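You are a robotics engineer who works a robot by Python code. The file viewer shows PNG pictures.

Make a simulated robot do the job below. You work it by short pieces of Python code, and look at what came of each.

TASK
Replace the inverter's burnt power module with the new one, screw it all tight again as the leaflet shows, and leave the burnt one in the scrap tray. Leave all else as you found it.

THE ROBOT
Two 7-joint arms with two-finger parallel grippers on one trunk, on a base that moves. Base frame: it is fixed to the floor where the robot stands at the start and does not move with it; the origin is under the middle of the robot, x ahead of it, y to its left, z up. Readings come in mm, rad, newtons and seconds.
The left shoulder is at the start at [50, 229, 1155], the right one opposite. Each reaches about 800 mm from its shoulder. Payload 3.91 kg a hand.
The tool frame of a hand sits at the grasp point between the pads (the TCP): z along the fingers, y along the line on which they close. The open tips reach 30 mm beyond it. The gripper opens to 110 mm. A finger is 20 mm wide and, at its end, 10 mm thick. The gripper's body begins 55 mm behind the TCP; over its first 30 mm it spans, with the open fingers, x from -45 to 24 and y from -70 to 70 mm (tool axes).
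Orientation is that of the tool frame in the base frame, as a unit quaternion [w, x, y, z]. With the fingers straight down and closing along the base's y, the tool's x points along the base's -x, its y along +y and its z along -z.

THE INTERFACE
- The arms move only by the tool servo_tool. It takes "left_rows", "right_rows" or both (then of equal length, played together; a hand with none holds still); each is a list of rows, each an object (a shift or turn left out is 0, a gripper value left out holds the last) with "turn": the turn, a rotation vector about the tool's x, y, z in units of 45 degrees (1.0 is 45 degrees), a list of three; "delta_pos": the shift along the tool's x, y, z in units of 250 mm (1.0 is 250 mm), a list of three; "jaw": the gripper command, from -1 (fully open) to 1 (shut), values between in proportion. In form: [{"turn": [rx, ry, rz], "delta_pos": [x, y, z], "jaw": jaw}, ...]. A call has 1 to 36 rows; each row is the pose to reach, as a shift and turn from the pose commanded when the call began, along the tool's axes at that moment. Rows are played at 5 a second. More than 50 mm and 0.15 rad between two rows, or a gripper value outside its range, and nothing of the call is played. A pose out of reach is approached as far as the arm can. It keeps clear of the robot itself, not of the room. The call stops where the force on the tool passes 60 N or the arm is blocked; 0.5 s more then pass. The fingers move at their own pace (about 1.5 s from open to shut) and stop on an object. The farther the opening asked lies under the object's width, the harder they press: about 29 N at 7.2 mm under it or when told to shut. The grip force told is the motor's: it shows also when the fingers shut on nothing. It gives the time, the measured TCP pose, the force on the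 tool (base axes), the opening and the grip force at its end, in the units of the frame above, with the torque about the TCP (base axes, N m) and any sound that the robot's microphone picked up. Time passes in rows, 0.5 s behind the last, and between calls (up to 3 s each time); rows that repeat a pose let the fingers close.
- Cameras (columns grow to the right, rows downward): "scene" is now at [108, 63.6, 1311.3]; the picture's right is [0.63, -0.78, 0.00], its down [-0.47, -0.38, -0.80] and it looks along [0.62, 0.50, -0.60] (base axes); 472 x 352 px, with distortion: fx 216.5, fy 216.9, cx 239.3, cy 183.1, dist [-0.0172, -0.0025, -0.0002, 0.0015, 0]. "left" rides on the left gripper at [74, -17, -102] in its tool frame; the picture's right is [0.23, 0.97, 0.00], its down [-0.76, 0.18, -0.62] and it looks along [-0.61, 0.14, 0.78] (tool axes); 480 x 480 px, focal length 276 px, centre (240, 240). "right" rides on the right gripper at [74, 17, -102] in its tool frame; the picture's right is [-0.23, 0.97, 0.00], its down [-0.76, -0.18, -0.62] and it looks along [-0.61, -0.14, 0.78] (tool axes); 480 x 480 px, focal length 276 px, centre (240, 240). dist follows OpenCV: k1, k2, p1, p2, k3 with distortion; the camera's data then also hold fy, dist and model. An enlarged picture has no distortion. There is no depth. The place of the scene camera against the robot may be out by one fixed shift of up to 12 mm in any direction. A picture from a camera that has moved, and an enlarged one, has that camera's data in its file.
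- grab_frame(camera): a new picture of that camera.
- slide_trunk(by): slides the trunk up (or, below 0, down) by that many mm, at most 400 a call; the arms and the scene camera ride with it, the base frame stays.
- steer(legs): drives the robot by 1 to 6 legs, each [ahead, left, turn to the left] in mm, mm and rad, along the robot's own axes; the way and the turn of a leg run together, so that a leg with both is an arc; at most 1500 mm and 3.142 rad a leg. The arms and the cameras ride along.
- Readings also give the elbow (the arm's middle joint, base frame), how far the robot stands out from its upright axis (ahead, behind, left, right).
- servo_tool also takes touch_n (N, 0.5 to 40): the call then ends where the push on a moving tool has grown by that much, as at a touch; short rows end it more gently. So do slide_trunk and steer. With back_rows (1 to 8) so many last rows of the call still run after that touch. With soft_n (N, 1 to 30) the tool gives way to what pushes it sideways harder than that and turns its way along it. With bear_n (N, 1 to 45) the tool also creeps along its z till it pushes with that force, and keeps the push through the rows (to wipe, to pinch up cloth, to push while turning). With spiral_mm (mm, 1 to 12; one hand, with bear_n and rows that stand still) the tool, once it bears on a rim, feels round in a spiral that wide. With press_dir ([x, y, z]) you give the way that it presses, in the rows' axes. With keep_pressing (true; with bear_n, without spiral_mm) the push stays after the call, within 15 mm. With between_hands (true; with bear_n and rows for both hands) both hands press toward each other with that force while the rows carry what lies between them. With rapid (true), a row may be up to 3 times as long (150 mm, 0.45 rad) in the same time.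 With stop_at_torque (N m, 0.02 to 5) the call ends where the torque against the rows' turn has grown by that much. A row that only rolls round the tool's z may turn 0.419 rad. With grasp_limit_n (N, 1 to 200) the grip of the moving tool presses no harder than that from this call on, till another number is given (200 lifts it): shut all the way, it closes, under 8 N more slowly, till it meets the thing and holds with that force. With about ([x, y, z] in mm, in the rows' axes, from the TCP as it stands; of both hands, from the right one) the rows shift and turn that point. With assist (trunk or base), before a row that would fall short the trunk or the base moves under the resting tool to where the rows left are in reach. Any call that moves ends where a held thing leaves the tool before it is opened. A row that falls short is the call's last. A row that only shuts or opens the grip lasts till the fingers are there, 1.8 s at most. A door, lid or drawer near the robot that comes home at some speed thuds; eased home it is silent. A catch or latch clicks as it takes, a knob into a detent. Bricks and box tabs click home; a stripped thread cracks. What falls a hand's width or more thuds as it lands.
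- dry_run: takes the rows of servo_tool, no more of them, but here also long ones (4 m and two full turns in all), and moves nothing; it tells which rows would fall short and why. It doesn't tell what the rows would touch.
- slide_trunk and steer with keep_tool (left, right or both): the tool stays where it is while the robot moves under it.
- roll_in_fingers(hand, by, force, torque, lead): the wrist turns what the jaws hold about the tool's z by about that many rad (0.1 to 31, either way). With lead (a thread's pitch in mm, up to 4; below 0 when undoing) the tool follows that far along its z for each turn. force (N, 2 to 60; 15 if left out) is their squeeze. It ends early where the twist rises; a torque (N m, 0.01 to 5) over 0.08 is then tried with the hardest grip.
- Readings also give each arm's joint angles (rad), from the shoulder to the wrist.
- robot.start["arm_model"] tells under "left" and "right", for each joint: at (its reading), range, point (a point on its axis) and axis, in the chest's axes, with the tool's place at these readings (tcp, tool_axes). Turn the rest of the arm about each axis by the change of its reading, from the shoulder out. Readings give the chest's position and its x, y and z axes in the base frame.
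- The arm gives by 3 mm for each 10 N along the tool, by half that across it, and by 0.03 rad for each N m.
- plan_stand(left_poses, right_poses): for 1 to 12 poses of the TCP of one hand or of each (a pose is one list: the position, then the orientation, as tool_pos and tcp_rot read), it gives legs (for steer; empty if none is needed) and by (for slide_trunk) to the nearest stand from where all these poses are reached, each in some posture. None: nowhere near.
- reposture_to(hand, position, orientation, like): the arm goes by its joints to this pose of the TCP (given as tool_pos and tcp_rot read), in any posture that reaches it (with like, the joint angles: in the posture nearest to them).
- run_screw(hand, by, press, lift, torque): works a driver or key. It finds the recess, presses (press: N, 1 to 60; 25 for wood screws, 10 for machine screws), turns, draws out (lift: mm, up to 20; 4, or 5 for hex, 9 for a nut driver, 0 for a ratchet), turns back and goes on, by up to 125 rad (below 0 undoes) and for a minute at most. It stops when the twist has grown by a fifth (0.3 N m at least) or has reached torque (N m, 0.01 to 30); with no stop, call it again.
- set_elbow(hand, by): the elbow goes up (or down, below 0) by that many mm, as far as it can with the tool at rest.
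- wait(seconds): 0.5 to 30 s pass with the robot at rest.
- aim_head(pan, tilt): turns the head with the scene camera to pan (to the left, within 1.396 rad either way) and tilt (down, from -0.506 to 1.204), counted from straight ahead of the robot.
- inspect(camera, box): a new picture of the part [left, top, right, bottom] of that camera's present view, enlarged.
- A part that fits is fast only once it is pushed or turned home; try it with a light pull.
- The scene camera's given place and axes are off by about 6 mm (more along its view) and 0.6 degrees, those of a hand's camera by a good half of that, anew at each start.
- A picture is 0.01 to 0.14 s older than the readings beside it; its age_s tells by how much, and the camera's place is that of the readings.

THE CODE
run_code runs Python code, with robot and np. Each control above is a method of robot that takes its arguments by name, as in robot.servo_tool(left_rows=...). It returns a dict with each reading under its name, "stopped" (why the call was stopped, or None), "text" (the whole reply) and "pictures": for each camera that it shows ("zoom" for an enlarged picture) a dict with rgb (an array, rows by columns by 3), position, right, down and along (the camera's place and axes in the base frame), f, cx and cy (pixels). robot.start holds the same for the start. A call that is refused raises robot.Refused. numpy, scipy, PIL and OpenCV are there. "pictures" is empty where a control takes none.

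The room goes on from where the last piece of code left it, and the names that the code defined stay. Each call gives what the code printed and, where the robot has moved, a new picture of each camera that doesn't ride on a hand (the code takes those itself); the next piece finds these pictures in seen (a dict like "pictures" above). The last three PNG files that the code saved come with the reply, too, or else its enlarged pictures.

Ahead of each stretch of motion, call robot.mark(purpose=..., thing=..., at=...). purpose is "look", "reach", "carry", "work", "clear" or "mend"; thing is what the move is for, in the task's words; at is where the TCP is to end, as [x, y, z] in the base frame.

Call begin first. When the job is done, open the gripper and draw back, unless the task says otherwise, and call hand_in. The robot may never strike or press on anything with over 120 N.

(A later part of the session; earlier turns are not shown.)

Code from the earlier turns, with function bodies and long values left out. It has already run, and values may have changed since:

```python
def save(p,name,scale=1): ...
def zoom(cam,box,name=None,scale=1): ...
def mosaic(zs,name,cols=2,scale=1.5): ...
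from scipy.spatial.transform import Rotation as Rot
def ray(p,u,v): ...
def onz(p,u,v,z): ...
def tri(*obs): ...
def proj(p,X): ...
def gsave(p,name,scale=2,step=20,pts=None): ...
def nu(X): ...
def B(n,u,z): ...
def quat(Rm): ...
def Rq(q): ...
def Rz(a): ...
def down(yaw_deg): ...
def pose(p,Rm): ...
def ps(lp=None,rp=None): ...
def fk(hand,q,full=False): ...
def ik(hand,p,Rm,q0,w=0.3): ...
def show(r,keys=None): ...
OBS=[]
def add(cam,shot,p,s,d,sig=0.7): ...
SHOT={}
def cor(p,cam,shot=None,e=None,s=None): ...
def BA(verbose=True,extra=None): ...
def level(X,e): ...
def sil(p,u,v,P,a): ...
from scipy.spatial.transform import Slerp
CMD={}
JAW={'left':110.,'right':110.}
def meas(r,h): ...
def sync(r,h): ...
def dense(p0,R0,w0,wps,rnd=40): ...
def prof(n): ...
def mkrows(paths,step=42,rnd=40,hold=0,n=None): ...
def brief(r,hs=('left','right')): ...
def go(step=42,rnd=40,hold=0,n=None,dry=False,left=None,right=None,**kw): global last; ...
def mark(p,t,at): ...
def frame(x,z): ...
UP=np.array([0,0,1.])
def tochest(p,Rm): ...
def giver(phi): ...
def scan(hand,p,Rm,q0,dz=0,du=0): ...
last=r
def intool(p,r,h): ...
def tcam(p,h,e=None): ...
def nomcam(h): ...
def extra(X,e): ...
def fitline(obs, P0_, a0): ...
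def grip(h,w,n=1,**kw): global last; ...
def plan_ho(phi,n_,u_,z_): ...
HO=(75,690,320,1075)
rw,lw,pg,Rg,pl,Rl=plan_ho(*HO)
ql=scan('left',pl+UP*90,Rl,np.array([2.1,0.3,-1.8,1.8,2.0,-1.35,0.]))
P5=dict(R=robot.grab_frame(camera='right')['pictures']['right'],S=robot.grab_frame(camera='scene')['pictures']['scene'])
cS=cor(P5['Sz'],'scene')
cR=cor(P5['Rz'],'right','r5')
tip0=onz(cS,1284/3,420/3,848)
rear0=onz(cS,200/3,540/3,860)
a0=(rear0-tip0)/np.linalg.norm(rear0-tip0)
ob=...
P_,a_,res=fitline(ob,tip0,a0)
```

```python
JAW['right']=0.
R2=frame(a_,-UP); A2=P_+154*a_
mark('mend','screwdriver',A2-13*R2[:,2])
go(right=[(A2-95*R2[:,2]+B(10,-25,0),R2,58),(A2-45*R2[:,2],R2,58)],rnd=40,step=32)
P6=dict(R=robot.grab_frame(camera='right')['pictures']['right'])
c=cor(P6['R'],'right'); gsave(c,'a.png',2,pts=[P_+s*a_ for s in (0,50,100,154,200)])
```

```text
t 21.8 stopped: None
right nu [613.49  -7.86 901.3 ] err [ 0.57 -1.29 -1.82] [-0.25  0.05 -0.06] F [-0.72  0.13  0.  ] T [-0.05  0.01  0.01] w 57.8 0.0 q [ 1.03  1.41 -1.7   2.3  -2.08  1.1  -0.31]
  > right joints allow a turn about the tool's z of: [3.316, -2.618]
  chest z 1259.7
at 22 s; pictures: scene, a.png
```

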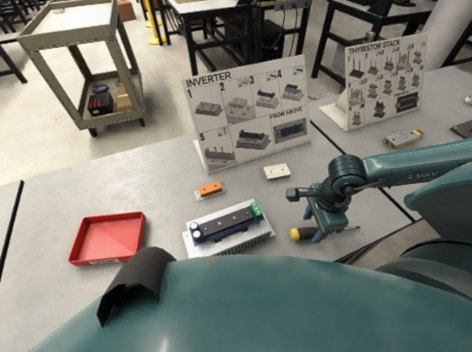

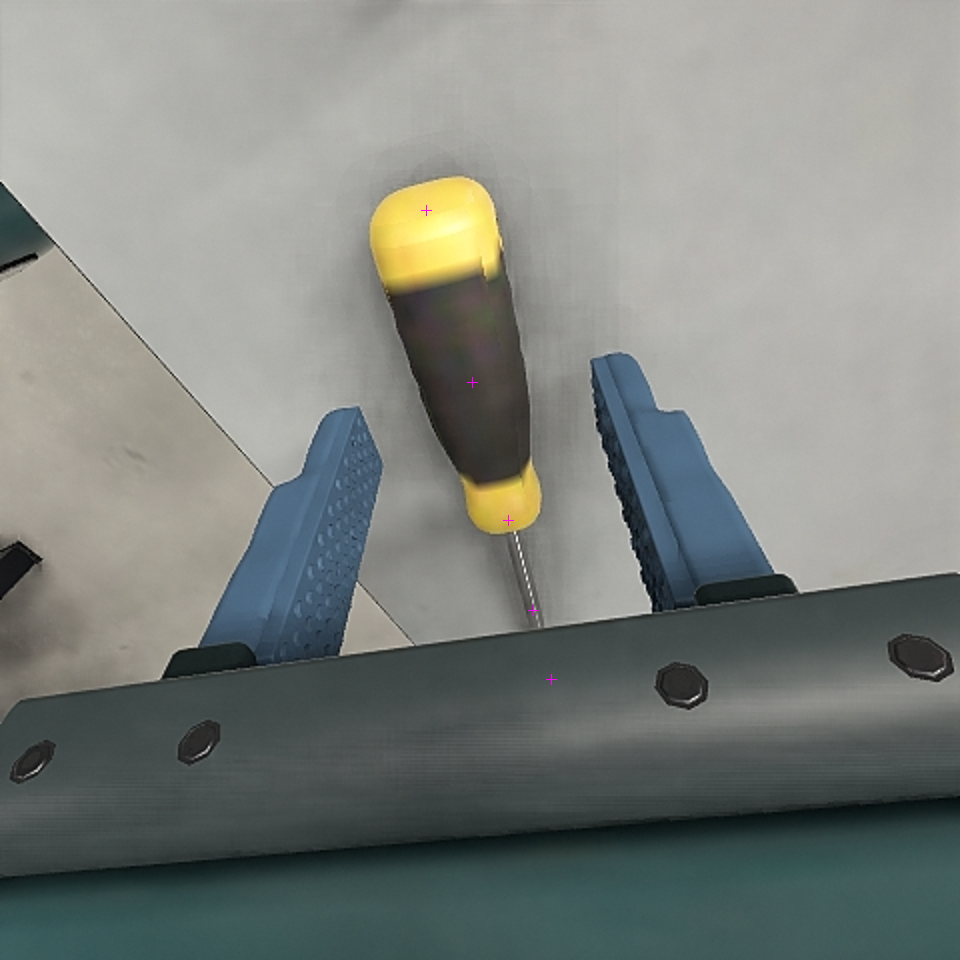

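```python
sync(last,'right'); CMD['right']=(CMD['right'][0],R2)
go(right=[(A2-3*R2[:,2],R2,54)],n=14,touch_n=2.5)
ztouch=meas(last,'right')[0][2]; print('touch z',ztouch)
if last['stopped']:
    go(right=[(CMD['right'][0]+UP*1.2,None,50)],n=1)
    grip('right',0)
P6=dict(R=robot.grab_frame(camera='right')['pictures']['right']); save(P6['R'],'a.png',2)
```

```text
t 24.8 stopped: stopped in row 13 (right hand): the force on the tool changed by as much as was asked; the commanded pose now lies on the row's line, as far along as the tool got
right nu [612.32  -4.07 870.1 ] err [-1.38 -0.26  8.88] [-0.49 -0.06  0.1 ] F [-0.76  0.04  0.5 ] T [ 0.02 -0.02  0.01] w 53.6 0.1 q [ 1.03  1.34 -1.8   2.23 -2.16  1.03 -0.26]
  > right joints allow a turn about the tool's z of: [3.316, -2.793]
  > stopped in row 13 (right hand): the force on the tool changed by as much as was asked; the commanded pose now lies on the row's line, as far along as the tool got
  chest z 1261.2
touch z 870.1
t 25.3 stopped: None
right nu [613.15  -5.58 871.1 ] err [ 0.82 -1.51 -0.2 ] [ 0.48  0.04 -0.09] F [-0.95  0.79 -0.6 ] T [ 0.01 -0.02 -0.02] w 49.8 0.1 q [ 1.03  1.35 -1.79  2.23 -2.16  1.02 -0.27]
  > right joints allow a turn about the tool's z of: [3.316, -2.793]
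  chest z 1261.3
t 26.1 stopped: None
right nu [613.06  -5.54 871.3 ] err [ 0.73 -1.47 -0.  ] [ 0.48  0.04 -0.09] F [-1.24 -1.18 -0.7 ] T [ 0.02  0.   -0.01] w 29.0 28.9 q [ 1.03  1.35 -1.79  2.23 -2.16  1.02 -0.27]
  > right joints allow a turn about the tool's z of: [3.316, -2.793]
  chest z 1261.3
at 26 s; pictures: scene, a.png
```

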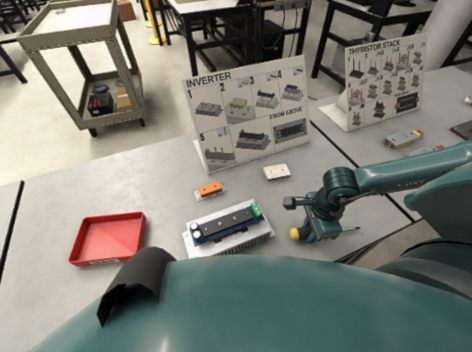

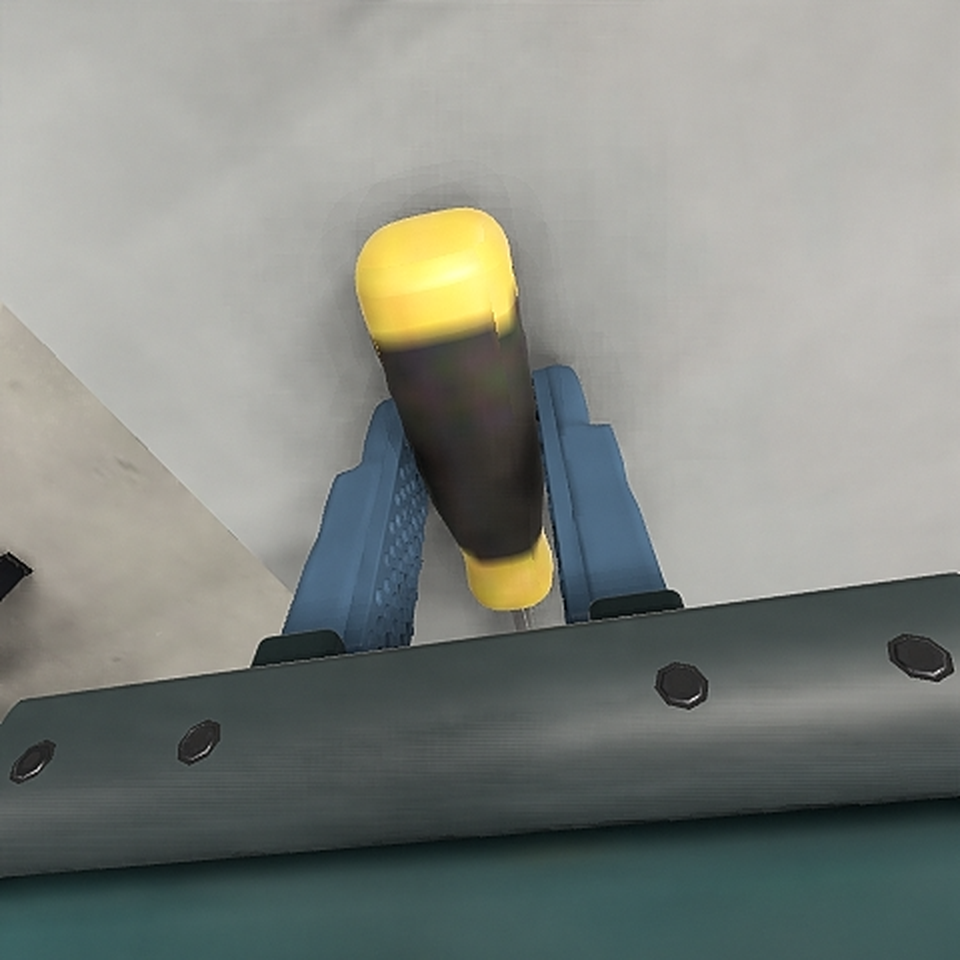

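```python
SD2=(CMD['right'][0].copy(),CMD['right'][1].copy())
mark('carry','screwdriver (to the other hand)',CMD['right'][0]+UP*70)
go(right=[(CMD['right'][0]+UP*60+B(15,0,0),None)],step=14)
P7=dict(R=robot.grab_frame(camera='right')['pictures']['right']); mosaic([P6['R'],P7['R']],'a.png',2,1.6)
P7['S']=zoom('scene',[270,170,390,260]); save(P7['S'],'b.png',2)
```

```text
t 27.8 stopped: None
right nu [627.56  -6.36 931.  ] err [ 0.23 -2.28 -0.3 ] [ 0.48  0.04 -0.09] F [-0.31 -0.41 -0.3 ] T [ 0.   -0.01  0.  ] w 29.0 29.6 q [ 1.14  1.42 -1.69  2.32 -1.98  1.16 -0.34]
  > right joints allow a turn about the tool's z of: [3.316, -2.618]
  chest z 1261.3
at 28 s; pictures: scene, a.png, b.png
```

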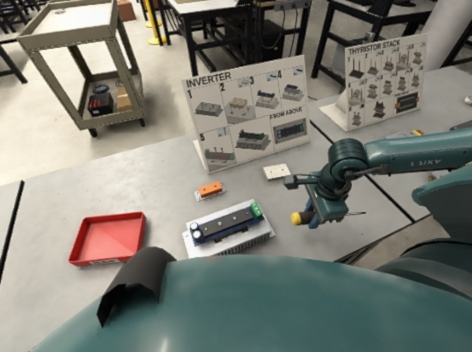

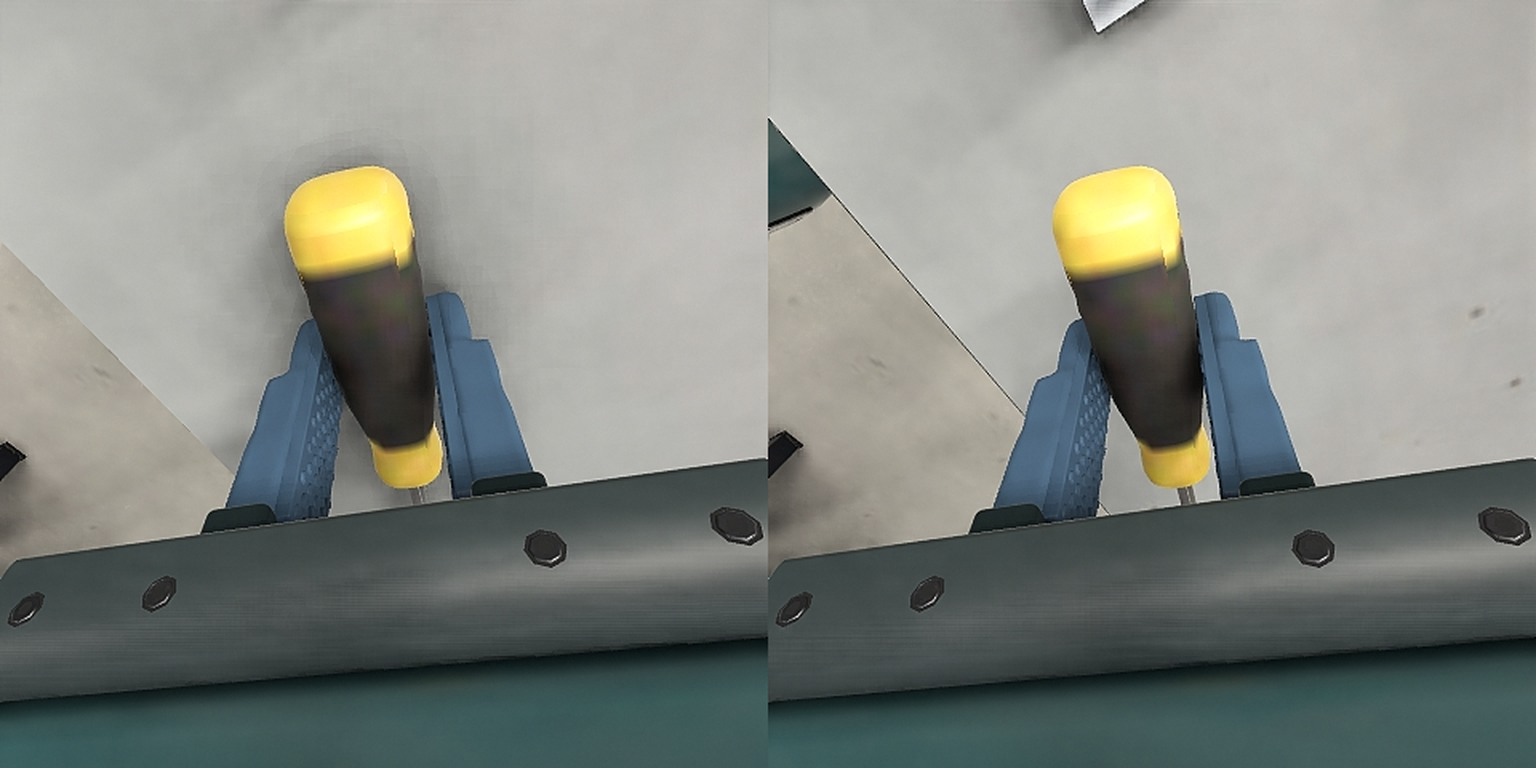

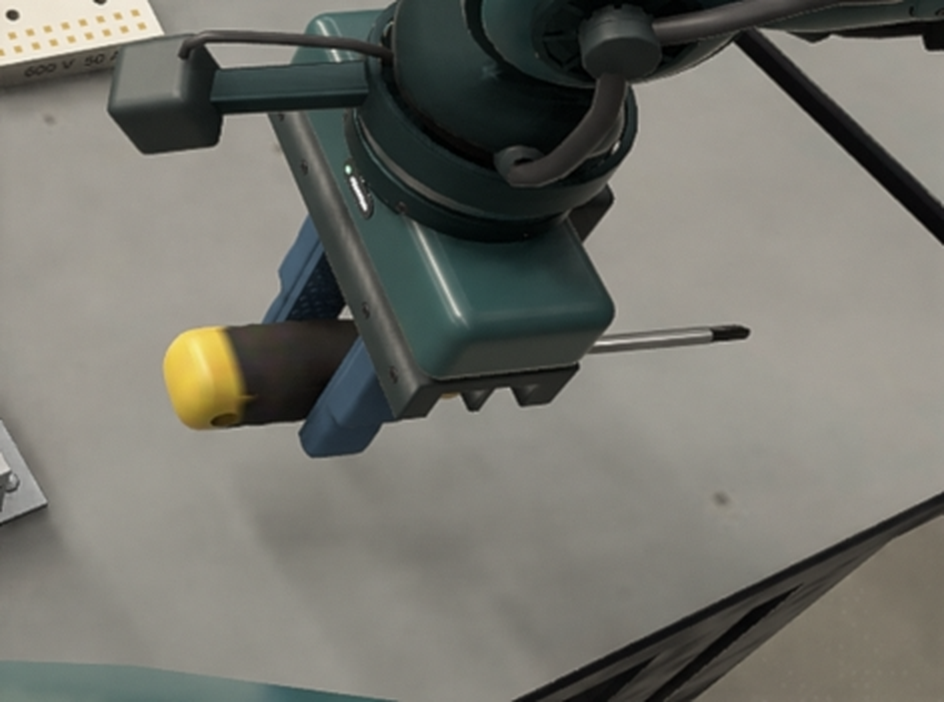

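```python
phi=75; AH=B(690,320,1105); Rg=giver(phi); pg=AH-13*Rg[:,2]
p0,R0=CMD['right']
sl=Slerp([0,1],Rot.from_matrix([R0,Rg]))
rw=[(B(680,30,1050),sl(0.25).as_matrix()),(B(690,170,1100),sl(0.7).as_matrix()),(pg,Rg)]
Ln,pos,rot,W=dense(*CMD['right'],0,rw,80)
tips=np.array([nu(p+r_.apply([-154,0,13])) for p,r_ in zip(pos[::100],rot[::100])]); print(tips.round().tolist())
r=go(dry=True,right=rw,rnd=80,step=30)
if 'every row' in r['text']:
    mark('carry','screwdriver (to the other hand)',pg)
    go(right=rw,rnd=80,step=30)
    P8=dict(R=robot.grab_frame(camera='right')['pictures']['right'],S=robot.grab_frame(camera='scene')['pictures']['scene'])
    mosaic([P7['R'],P8['R']],'a.png',2,1.6); save(P8['S'],'b.png',2.5)
```

```text
[[585.0, -151.0, 909.0], [599.0, -140.0, 925.0], [614.0, -127.0, 940.0], [626.0, -111.0, 952.0], [637.0, -90.0, 959.0], [645.0, -66.0, 963.0], [652.0, -37.0, 962.0], [656.0, -6.0, 959.0], [661.0, 27.0, 956.0], [666.0, 62.0, 954.0], [671.0, 99.0, 953.0], [675.0, 140.0, 951.0], [679.0, 182.0, 950.0], [683.0, 228.0, 949.0], [687.0, 274.0, 949.0]]
19 rows: every row is in reach
t 32.0 stopped: None
right nu [ 688.47  305.9  1107.5 ] err [ 1.83 -1.54  2.5 ] [ 0.06 -0.05 -0.28] F [ 0.18 -0.31 -1.4 ] T [-0.03 -0.02  0.01] w 29.0 28.9 q [ 0.8   0.89 -1.35  2.27 -1.21 -0.   -0.98]
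  > right joints allow a turn about the tool's z of: [6.283, -3.665]
  chest z 1263.2
at 32 s; pictures: scene, a.png, b.png
```

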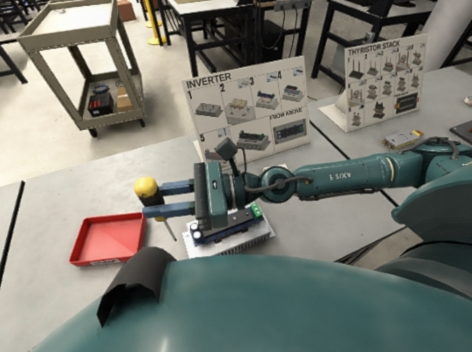

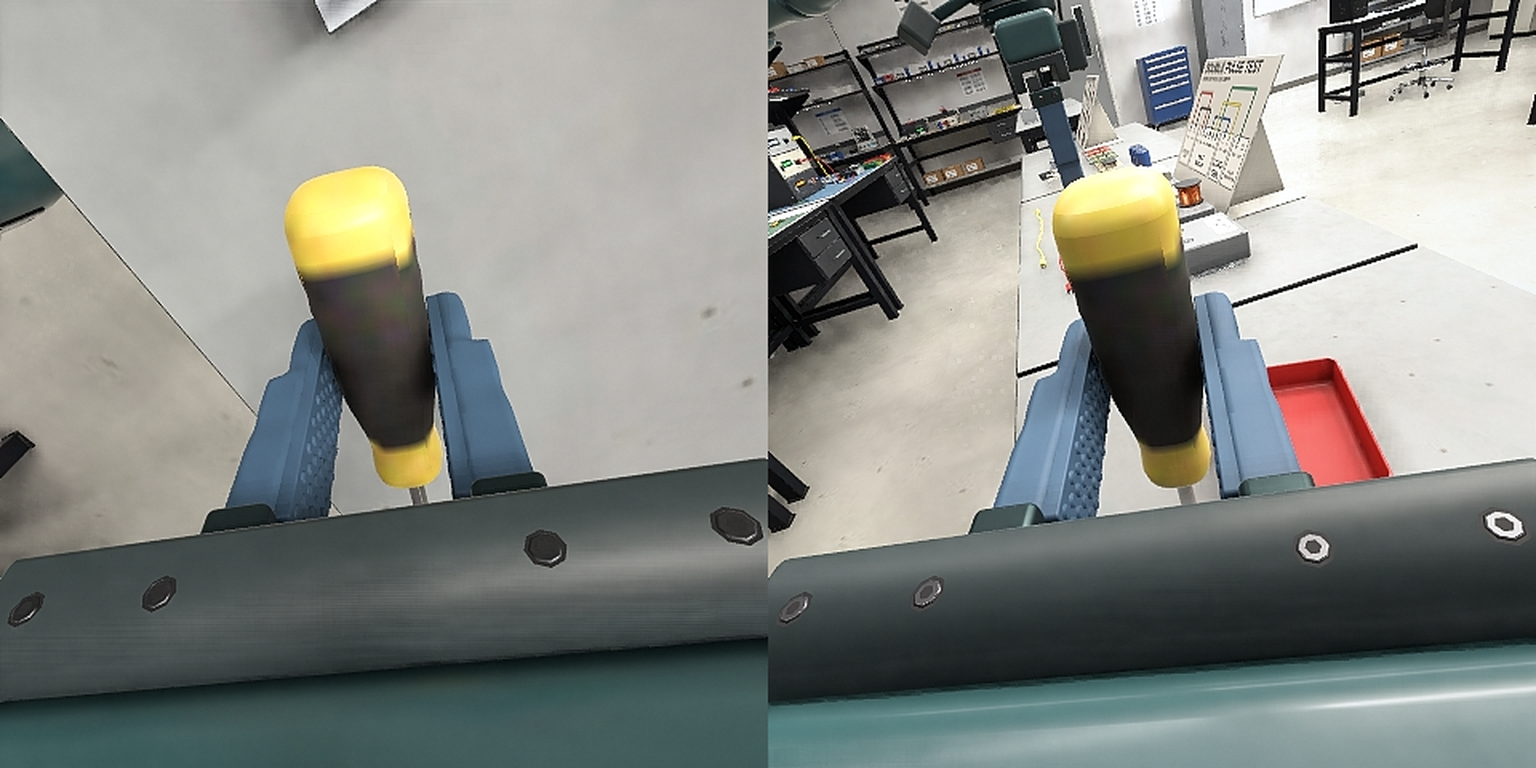

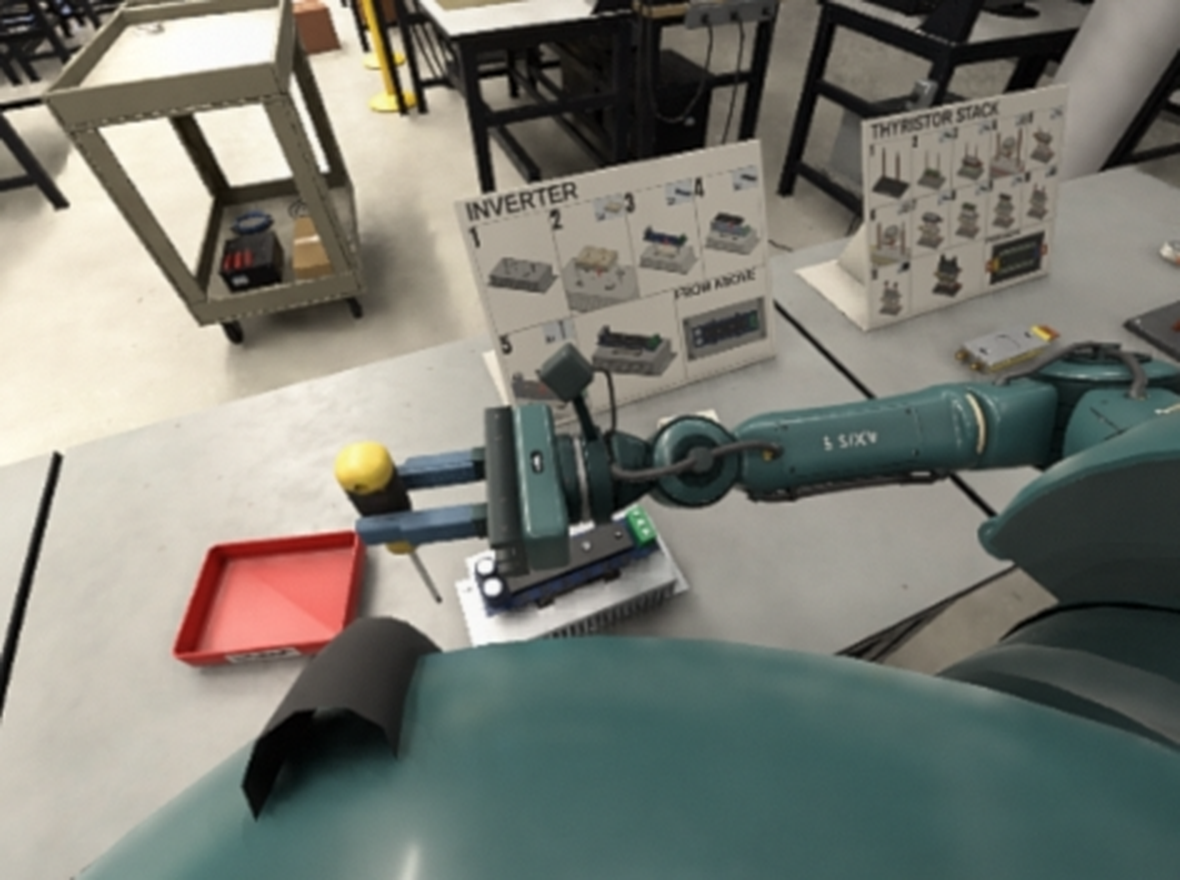

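```python
P8['Sz']=zoom('scene',[115,170,205,248]); P8['Rz']=zoom('right',[140,90,350,330])
gsave(P8['Sz'],'a.png',3); gsave(P8['Rz'],'b.png',2.5)
```

```text
at 32 s; pictures: a.png, b.png
```

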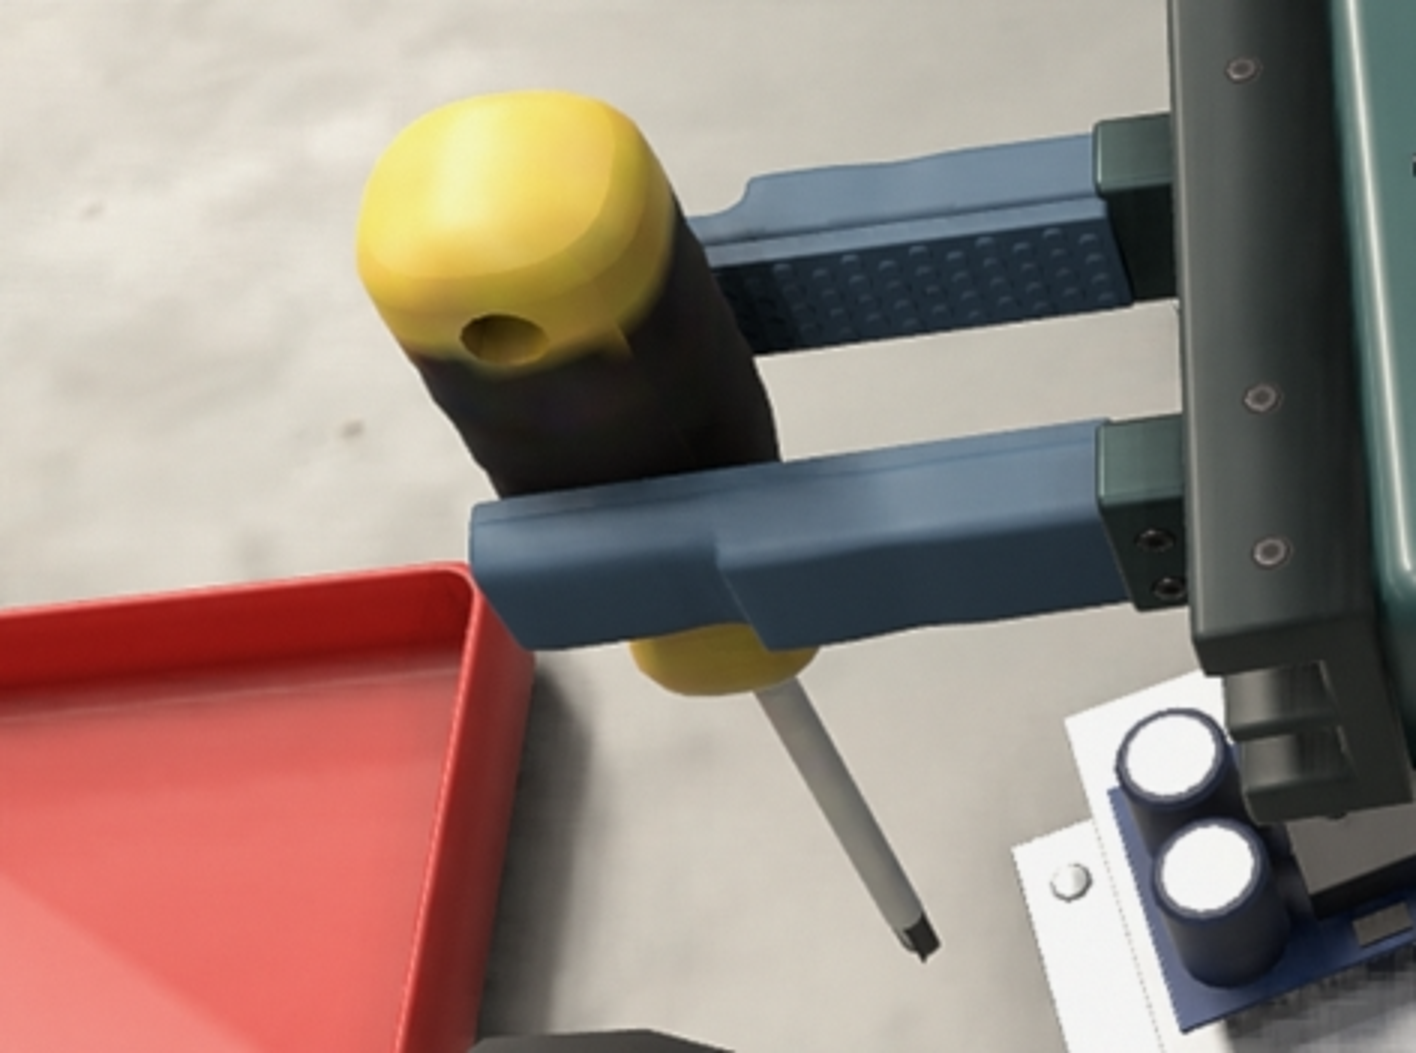

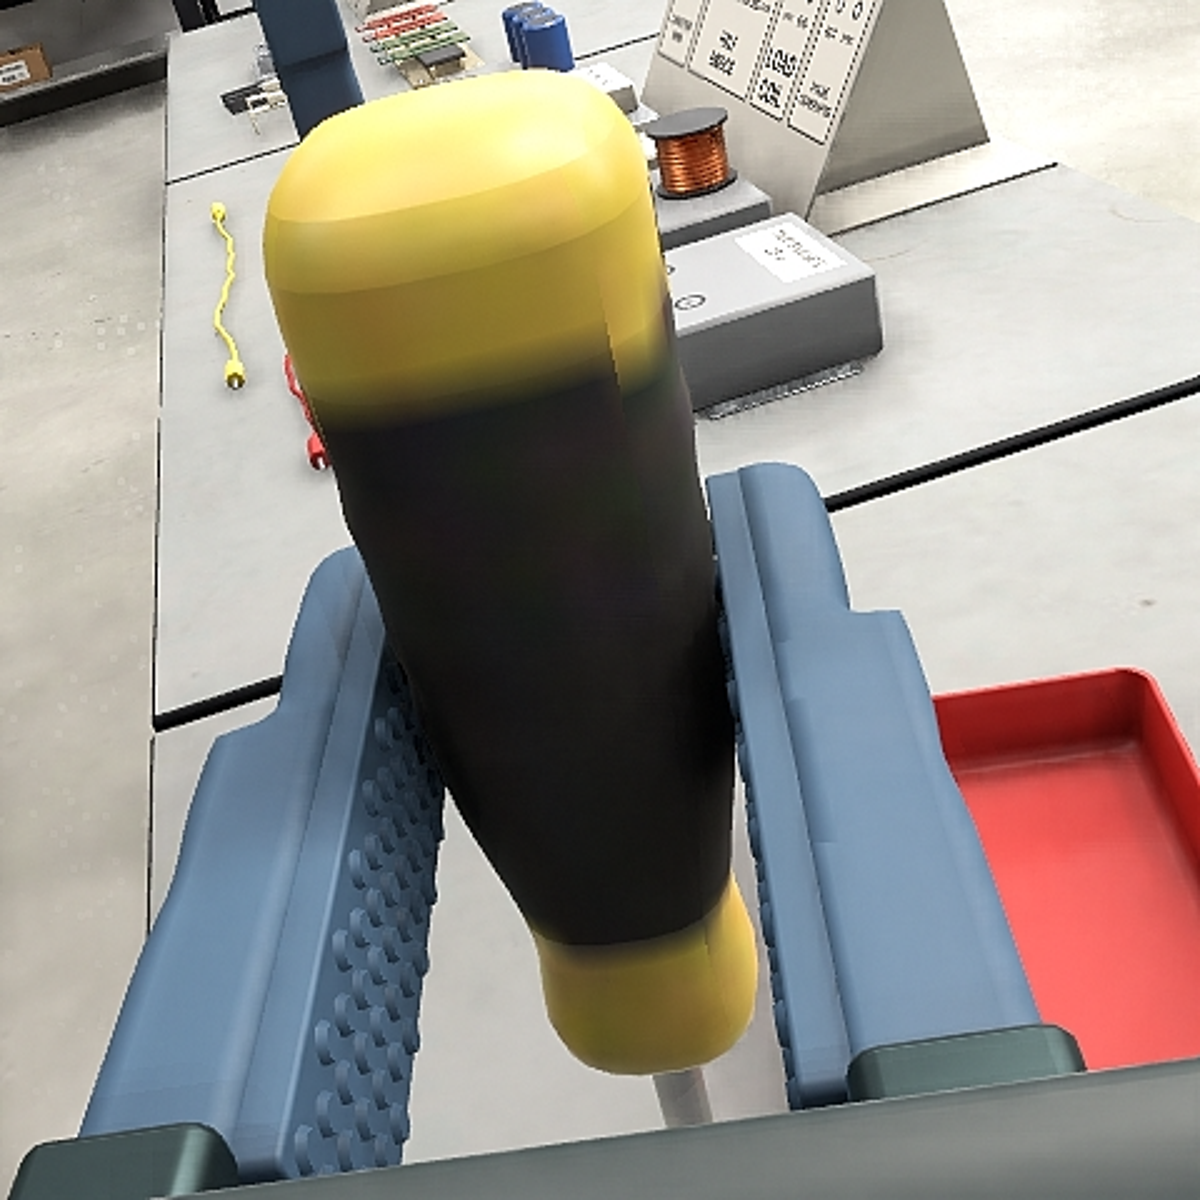

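```python
add('scene','s8',P8['Sz'],3,dict(capF=(1208,866),capB=(1171,752),hsBL=(1065,719),baBL=(1013,848),pcbFL=(1182,1029),pcbBL=(1108,790)))
names,sds=BA(extra=extra); print(SHOT['s8'])
cS=cor(P8['Sz'],'scene','s8'); cR=cor(P8['Rz'],'right')
tg,Rgm=meas(last,'right')
def mid(p,a,b,s):
    d=ray(p,a[0]/s,a[1]/s)[1]+ray(p,b[0]/s,b[1]/s)[1]; return (p,*proj(p,p['position']+d*100))
ob=[(cS,912/3,933/3),(cS,777/3,688/3),mid(cS,(405,347),(667,180),3),mid(cS,(467,445),(735,310),3),(cR,681/2.5,1095/2.5),mid(cR,(545,1000),(756,950),2.5),mid(cR,(300,385),(671,300),2.5),mid(cR,(352,535),(698,450),2.5)]
Pa,aa,res=fitline(ob,AH,UP); print(res)
print('axis in giver',Rgm.T@(Pa-tg),Rgm.T@aa,'world',nu(Pa),np.degrees(nu(aa)[:2]))
print(sil(cS,925/3,957/3,Pa,aa),sil(cS,500/3,175/3,Pa,aa))
cp=np.array(last['chest position']);Rc=np.array(last['chest axes']).T
Rl=down(phi-90); ppre=Pa+aa*(51+30+22)
ql=scan('left',ppre,Rl,np.array([2.1,0.3,-1.8,1.8,2.0,-1.35,1.]));print(nu(ppre),ql)
```

```text
rms 0.39610767092391114 outliers []
scene [ -4.9   -0.38 -16.19] [ 0.07 -0.27  0.61] sd [1.27 1.58 1.8 ]
left [-1.4   0.57  2.66] [-0.09  0.06 -0.08] sd [0.62 1.21 1.53]
right [ 0.37 -4.53  4.63] [ 0.31  0.02 -0.35] sd [0.34 1.17 1.55]
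[-0.57 -0.12 -0.22 -0.    0.   -0.  ]
[-0.06  0.1  -0.09  0.05 -0.02  0.03 -0.02  0.01]
axis in giver [-2.51 -0.47 16.03] [ 1.    0.01 -0.  ] world [ 692.25  321.49 1105.  ] [ 0.69 -0.4 ]
(np.float64(-150.4), np.float64(-0.1)) (np.float64(52.8), np.float64(0.8))
[ 693.49  320.77 1207.99] (array([ 2.23,  0.36, -1.82,  1.93,  2.16, -1.39,  1.19]), np.float64(0.0), np.float64(0.58), array([287., 321., 179.]))
at 32 s; pictures: none, as the robot has not moved
```

```python
def jpath(h,q1,N=11):
    q0=np.array(last[h+'_joint angles']); out=[]
    for t in np.linspace(0,1,N):
        p,Rm,pts=fk(h,q0+(q1-q0)*t,True); out.append(np.r_[nu(cp+Rc@p),np.degrees(np.arccos(-Rm[2,2])),nu(cp+Rc@pts[3])])
    return np.array(out).round()
pw=B(693,400,1225)
ql2=scan('left',pw,Rl,np.array([2.1,0.3,-1.8,1.8,2.0,-1.35,1.]));print(ql2)
q_el,e=ik('left',*tochest(pw,Rl),np.array([1.9,0.4,-1.45,1.9,1.85,-1.6,1.2]));print(q_el,e)
print(jpath('left',q_el))
```

```text
(array([ 2.33,  0.61, -1.88,  2.05,  2.18, -1.45,  1.06]), np.float64(0.0), np.float64(0.46), array([247., 392., 177.]))
[ 1.93  0.64 -1.44  2.05  1.99 -1.73  1.22] 0.000134580231639731
code34:5: RuntimeWarning: invalid value encountered in arccos
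  p,Rm,pts=fk(h,q0+(q1-q0)*t,True); out.append(np.r_[nu(cp+Rc@p),np.degrees(np.arccos(-Rm[2,2])),nu(cp+Rc@pts[3])])
[[ 704.  712. 1114.    0.  429.  835. 1292.]
 [ 706.  690. 1108.    7.  431.  837. 1262.]
 [ 712.  659. 1107.   14.  444.  834. 1234.]
 [ 721.  621. 1112.   19.  467.  827. 1213.]
 [ 729.  580. 1124.   23.  498.  816. 1201.]
 [ 733.  537. 1141.   25.  533.  802. 1200.]
 [ 731.  497. 1160.   25.  569.  785. 1211.]
 [ 725.  462. 1180.   22.  601.  765. 1234.]
 [ 715.  433. 1198.   16.  628.  743. 1268.]
 [ 703.  412. 1213.    9.  644.  718. 1310.]
 [ 693.  400. 1225.   nan  649.  692. 1358.]]
at 32 s; pictures: none, as the robot has not moved
```

```python
pw=B(693,340,1232)
q_el,e=ik('left',*tochest(pw,Rl),np.array([2.15,0.4,-1.7,1.9,2.1,-1.5,1.2]));print(q_el,e)
mark('reach','screwdriver (handle from behind)',Pa+aa*20)
r=robot.reposture_to(hand='left',position=[float(x) for x in pw],orientation=quat(Rl),like=[float(x) for x in q_el]); last=r
CMD['left']=(pw,Rl); brief(r); sync(r,'left'); CMD['left']=(CMD['left'][0],Rl)
P9=dict(L=robot.grab_frame(camera='left')['pictures']['left'],Lz=zoom('left',[130,90,330,290]))
c=cor(P9['Lz'],'left'); gsave(c,'a.png',2.5,pts=[Pa+s*aa for s in (53,0,-150)]); save(P9['L'],'b.png',2)
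go(dry=True,left=[(Pa+aa*85,Rl,56),(Pa+aa*20,Rl,52)],step=25)
```

```text
[ 2.17  0.44 -1.69  1.93  2.13 -1.53  1.21] 2.797148958502991e-05
t 36.5 stopped: None
left nu [ 692.49  340.97 1232.5 ] err [-0.51  0.97  0.5 ] [-0.21 -0.25 -0.12] F [ 0.01 -0.67 -0.5 ] T [ 0.01 -0.04  0.04] w 109.8 0.0 q [ 2.13  0.45 -1.63  1.94  2.1  -1.56  1.23]
right nu [ 688.43  305.81 1107.4 ] err [ 1.79 -1.63  2.4 ] [ 0.01 -0.11 -0.23] F [-0.31  0.04 -0.4 ] T [-0.02 -0.04  0.  ] w 29.0 29.1 q [ 0.82  0.89 -1.36  2.27 -1.22 -0.01 -0.96]
  chest z 1261.1
7 rows: every row is in reach
at 36 s; pictures: scene, a.png, b.png
```

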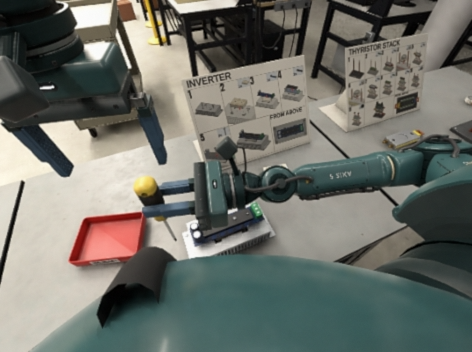

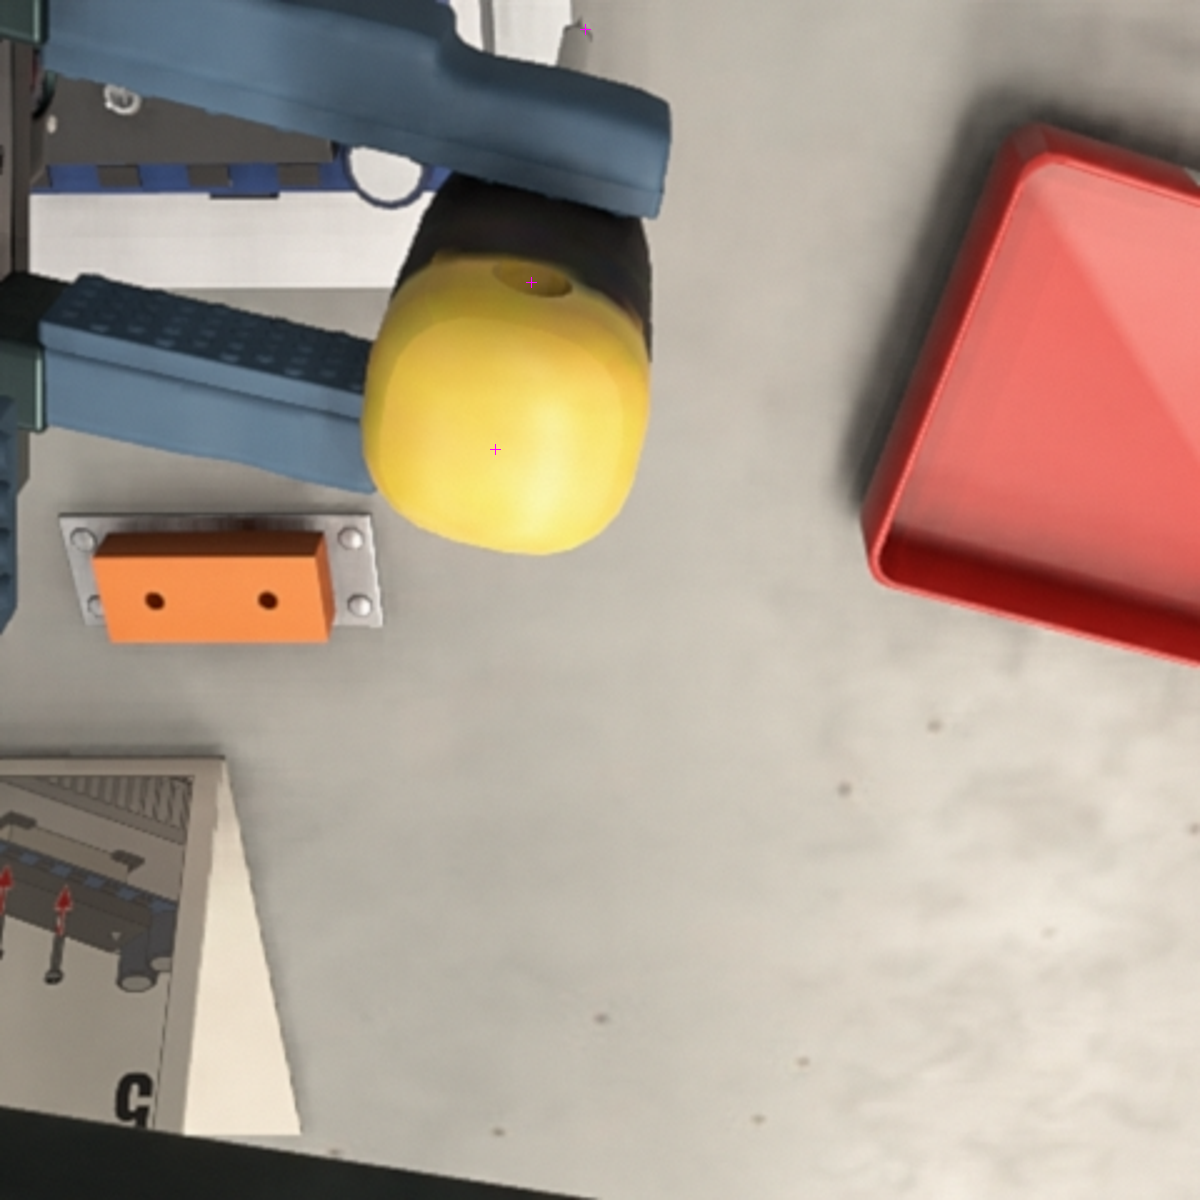

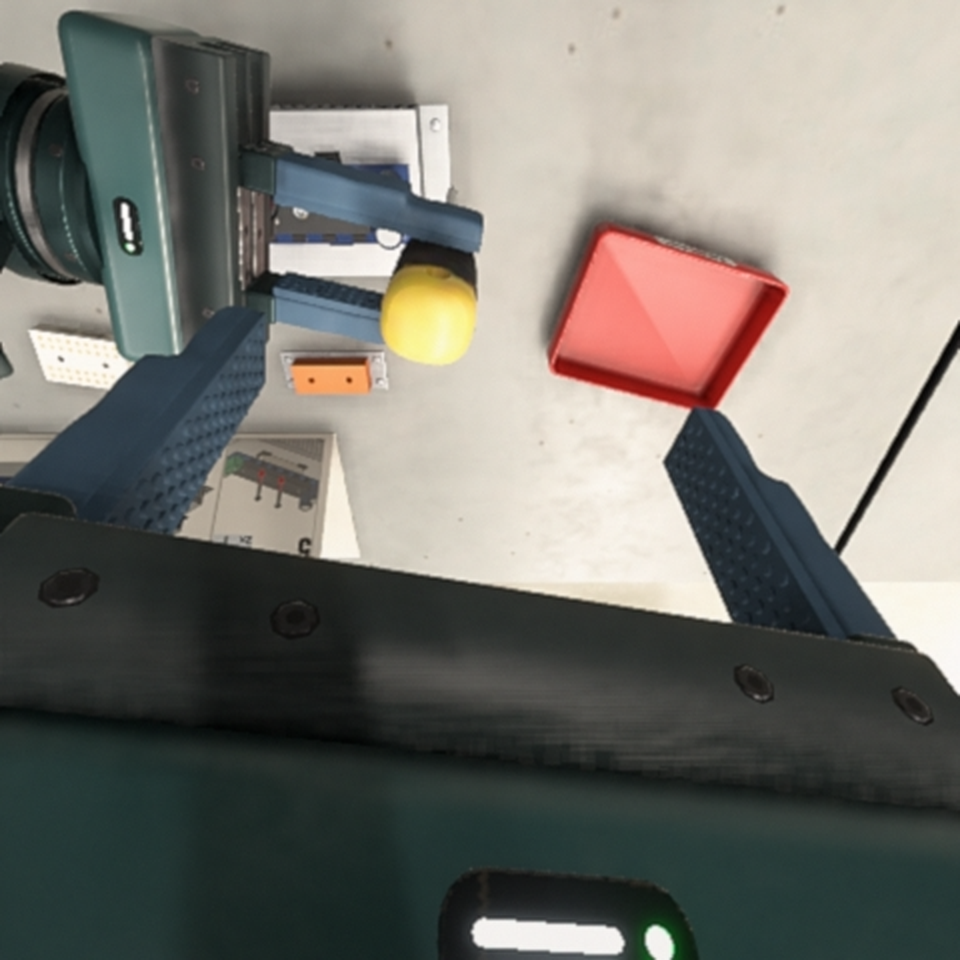

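```python
add('left','l9',P9['Lz'],2.5,dict(hL=(268,600),hR=(154,600),plFL=(369,514),plFR=(59,516),plBL=(383,626),scL=(121,97),leafL=(224,758),pinR=(51,124)),0.8)
OBS[:]=[o for o in OBS if not(o[1]=='l9' and o[3]=='pinR')]
add('left','l9',P9['L'],2,dict(mL=(106,366),mR=(61,359),boltFL=(435,124),hsFL=(416,109),pcbFL=(408,165)),0.6)
names,sds=BA(extra=extra); print(SHOT['l9'],extra.s)
cS=cor(P8['Sz'],'scene','s8'); cR=cor(P8['Rz'],'right'); cL=cor(P9['Lz'],'left','l9')
ob=[(cS,912/3,933/3),(cS,777/3,688/3),mid(cS,(405,347),(667,180),3),mid(cS,(467,445),(735,310),3),(cR,681/2.5,1095/2.5),mid(cR,(545,1000),(756,950),2.5),mid(cR,(300,385),(671,300),2.5),mid(cR,(352,535),(698,450),2.5),(cL,573/2.5,62/2.5),mid(cL,(367,370),(648,420),2.5)]
Pa,aa,res=fitline(ob,AH,UP); print(res)
print('axis in giver',Rgm.T@(Pa-tg),Rgm.T@aa,'world',nu(Pa),np.degrees(nu(aa)[:2]))
Rl2=frame(Rl[:,0]-aa*(Rl[:,0]@aa),-aa)
go(left=[(Pa+aa*104,Rl2,66),(Pa+aa*86,Rl2,54)],step=14,rnd=10)
P10=dict(Lz=zoom('left',[140,100,340,330]),Sz=zoom('scene',[105,140,215,250]))
c=cor(P10['Lz'],'left'); gsave(c,'a.png',2.5,pts=[Pa+s*aa for s in (53,0,-150)]); gsave(P10['Sz'],'b.png',3)
```

```text
rms 0.4051511735374414 outliers []
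scene [ -4.96  -0.57 -16.1 ] [ 0.07 -0.25  0.61] sd [1.19 1.55 1.77]
left [-1.57  0.31  2.61] [-0.22  0.12 -0.08] sd [0.44 1.17 1.52]
right [ 0.43 -4.41  4.65] [ 0.32  0.   -0.36] sd [0.33 1.16 1.55]
[-0.01  0.27  0.16  0.   -0.    0.  ] [27.98  9.57  1.07]
[-0.14  0.17  0.17  0.27  0.01  0.03 -0.15 -0.1   0.01 -0.46]
axis in giver [-2.51 -0.42 16.1 ] [1.   0.02 0.  ] world [ 692.31  321.54 1105.  ] [ 0.81 -0.26]
t 37.6 stopped: None
left nu [ 693.82  318.53 1190.9 ] err [ 0.29 -2.62 -0.09] [-0.21  0.16 -0.12] F [-0.4   0.08 -0.4 ] T [ 0.01 -0.02  0.01] w 53.7 0.0 q [ 2.07  0.38 -1.69  1.94  2.04 -1.48  1.26]
  > left joints allow a turn about the tool's z of: [4.363, -2.269]
  chest z 1261.5
at 38 s; pictures: scene, a.png, b.png
```

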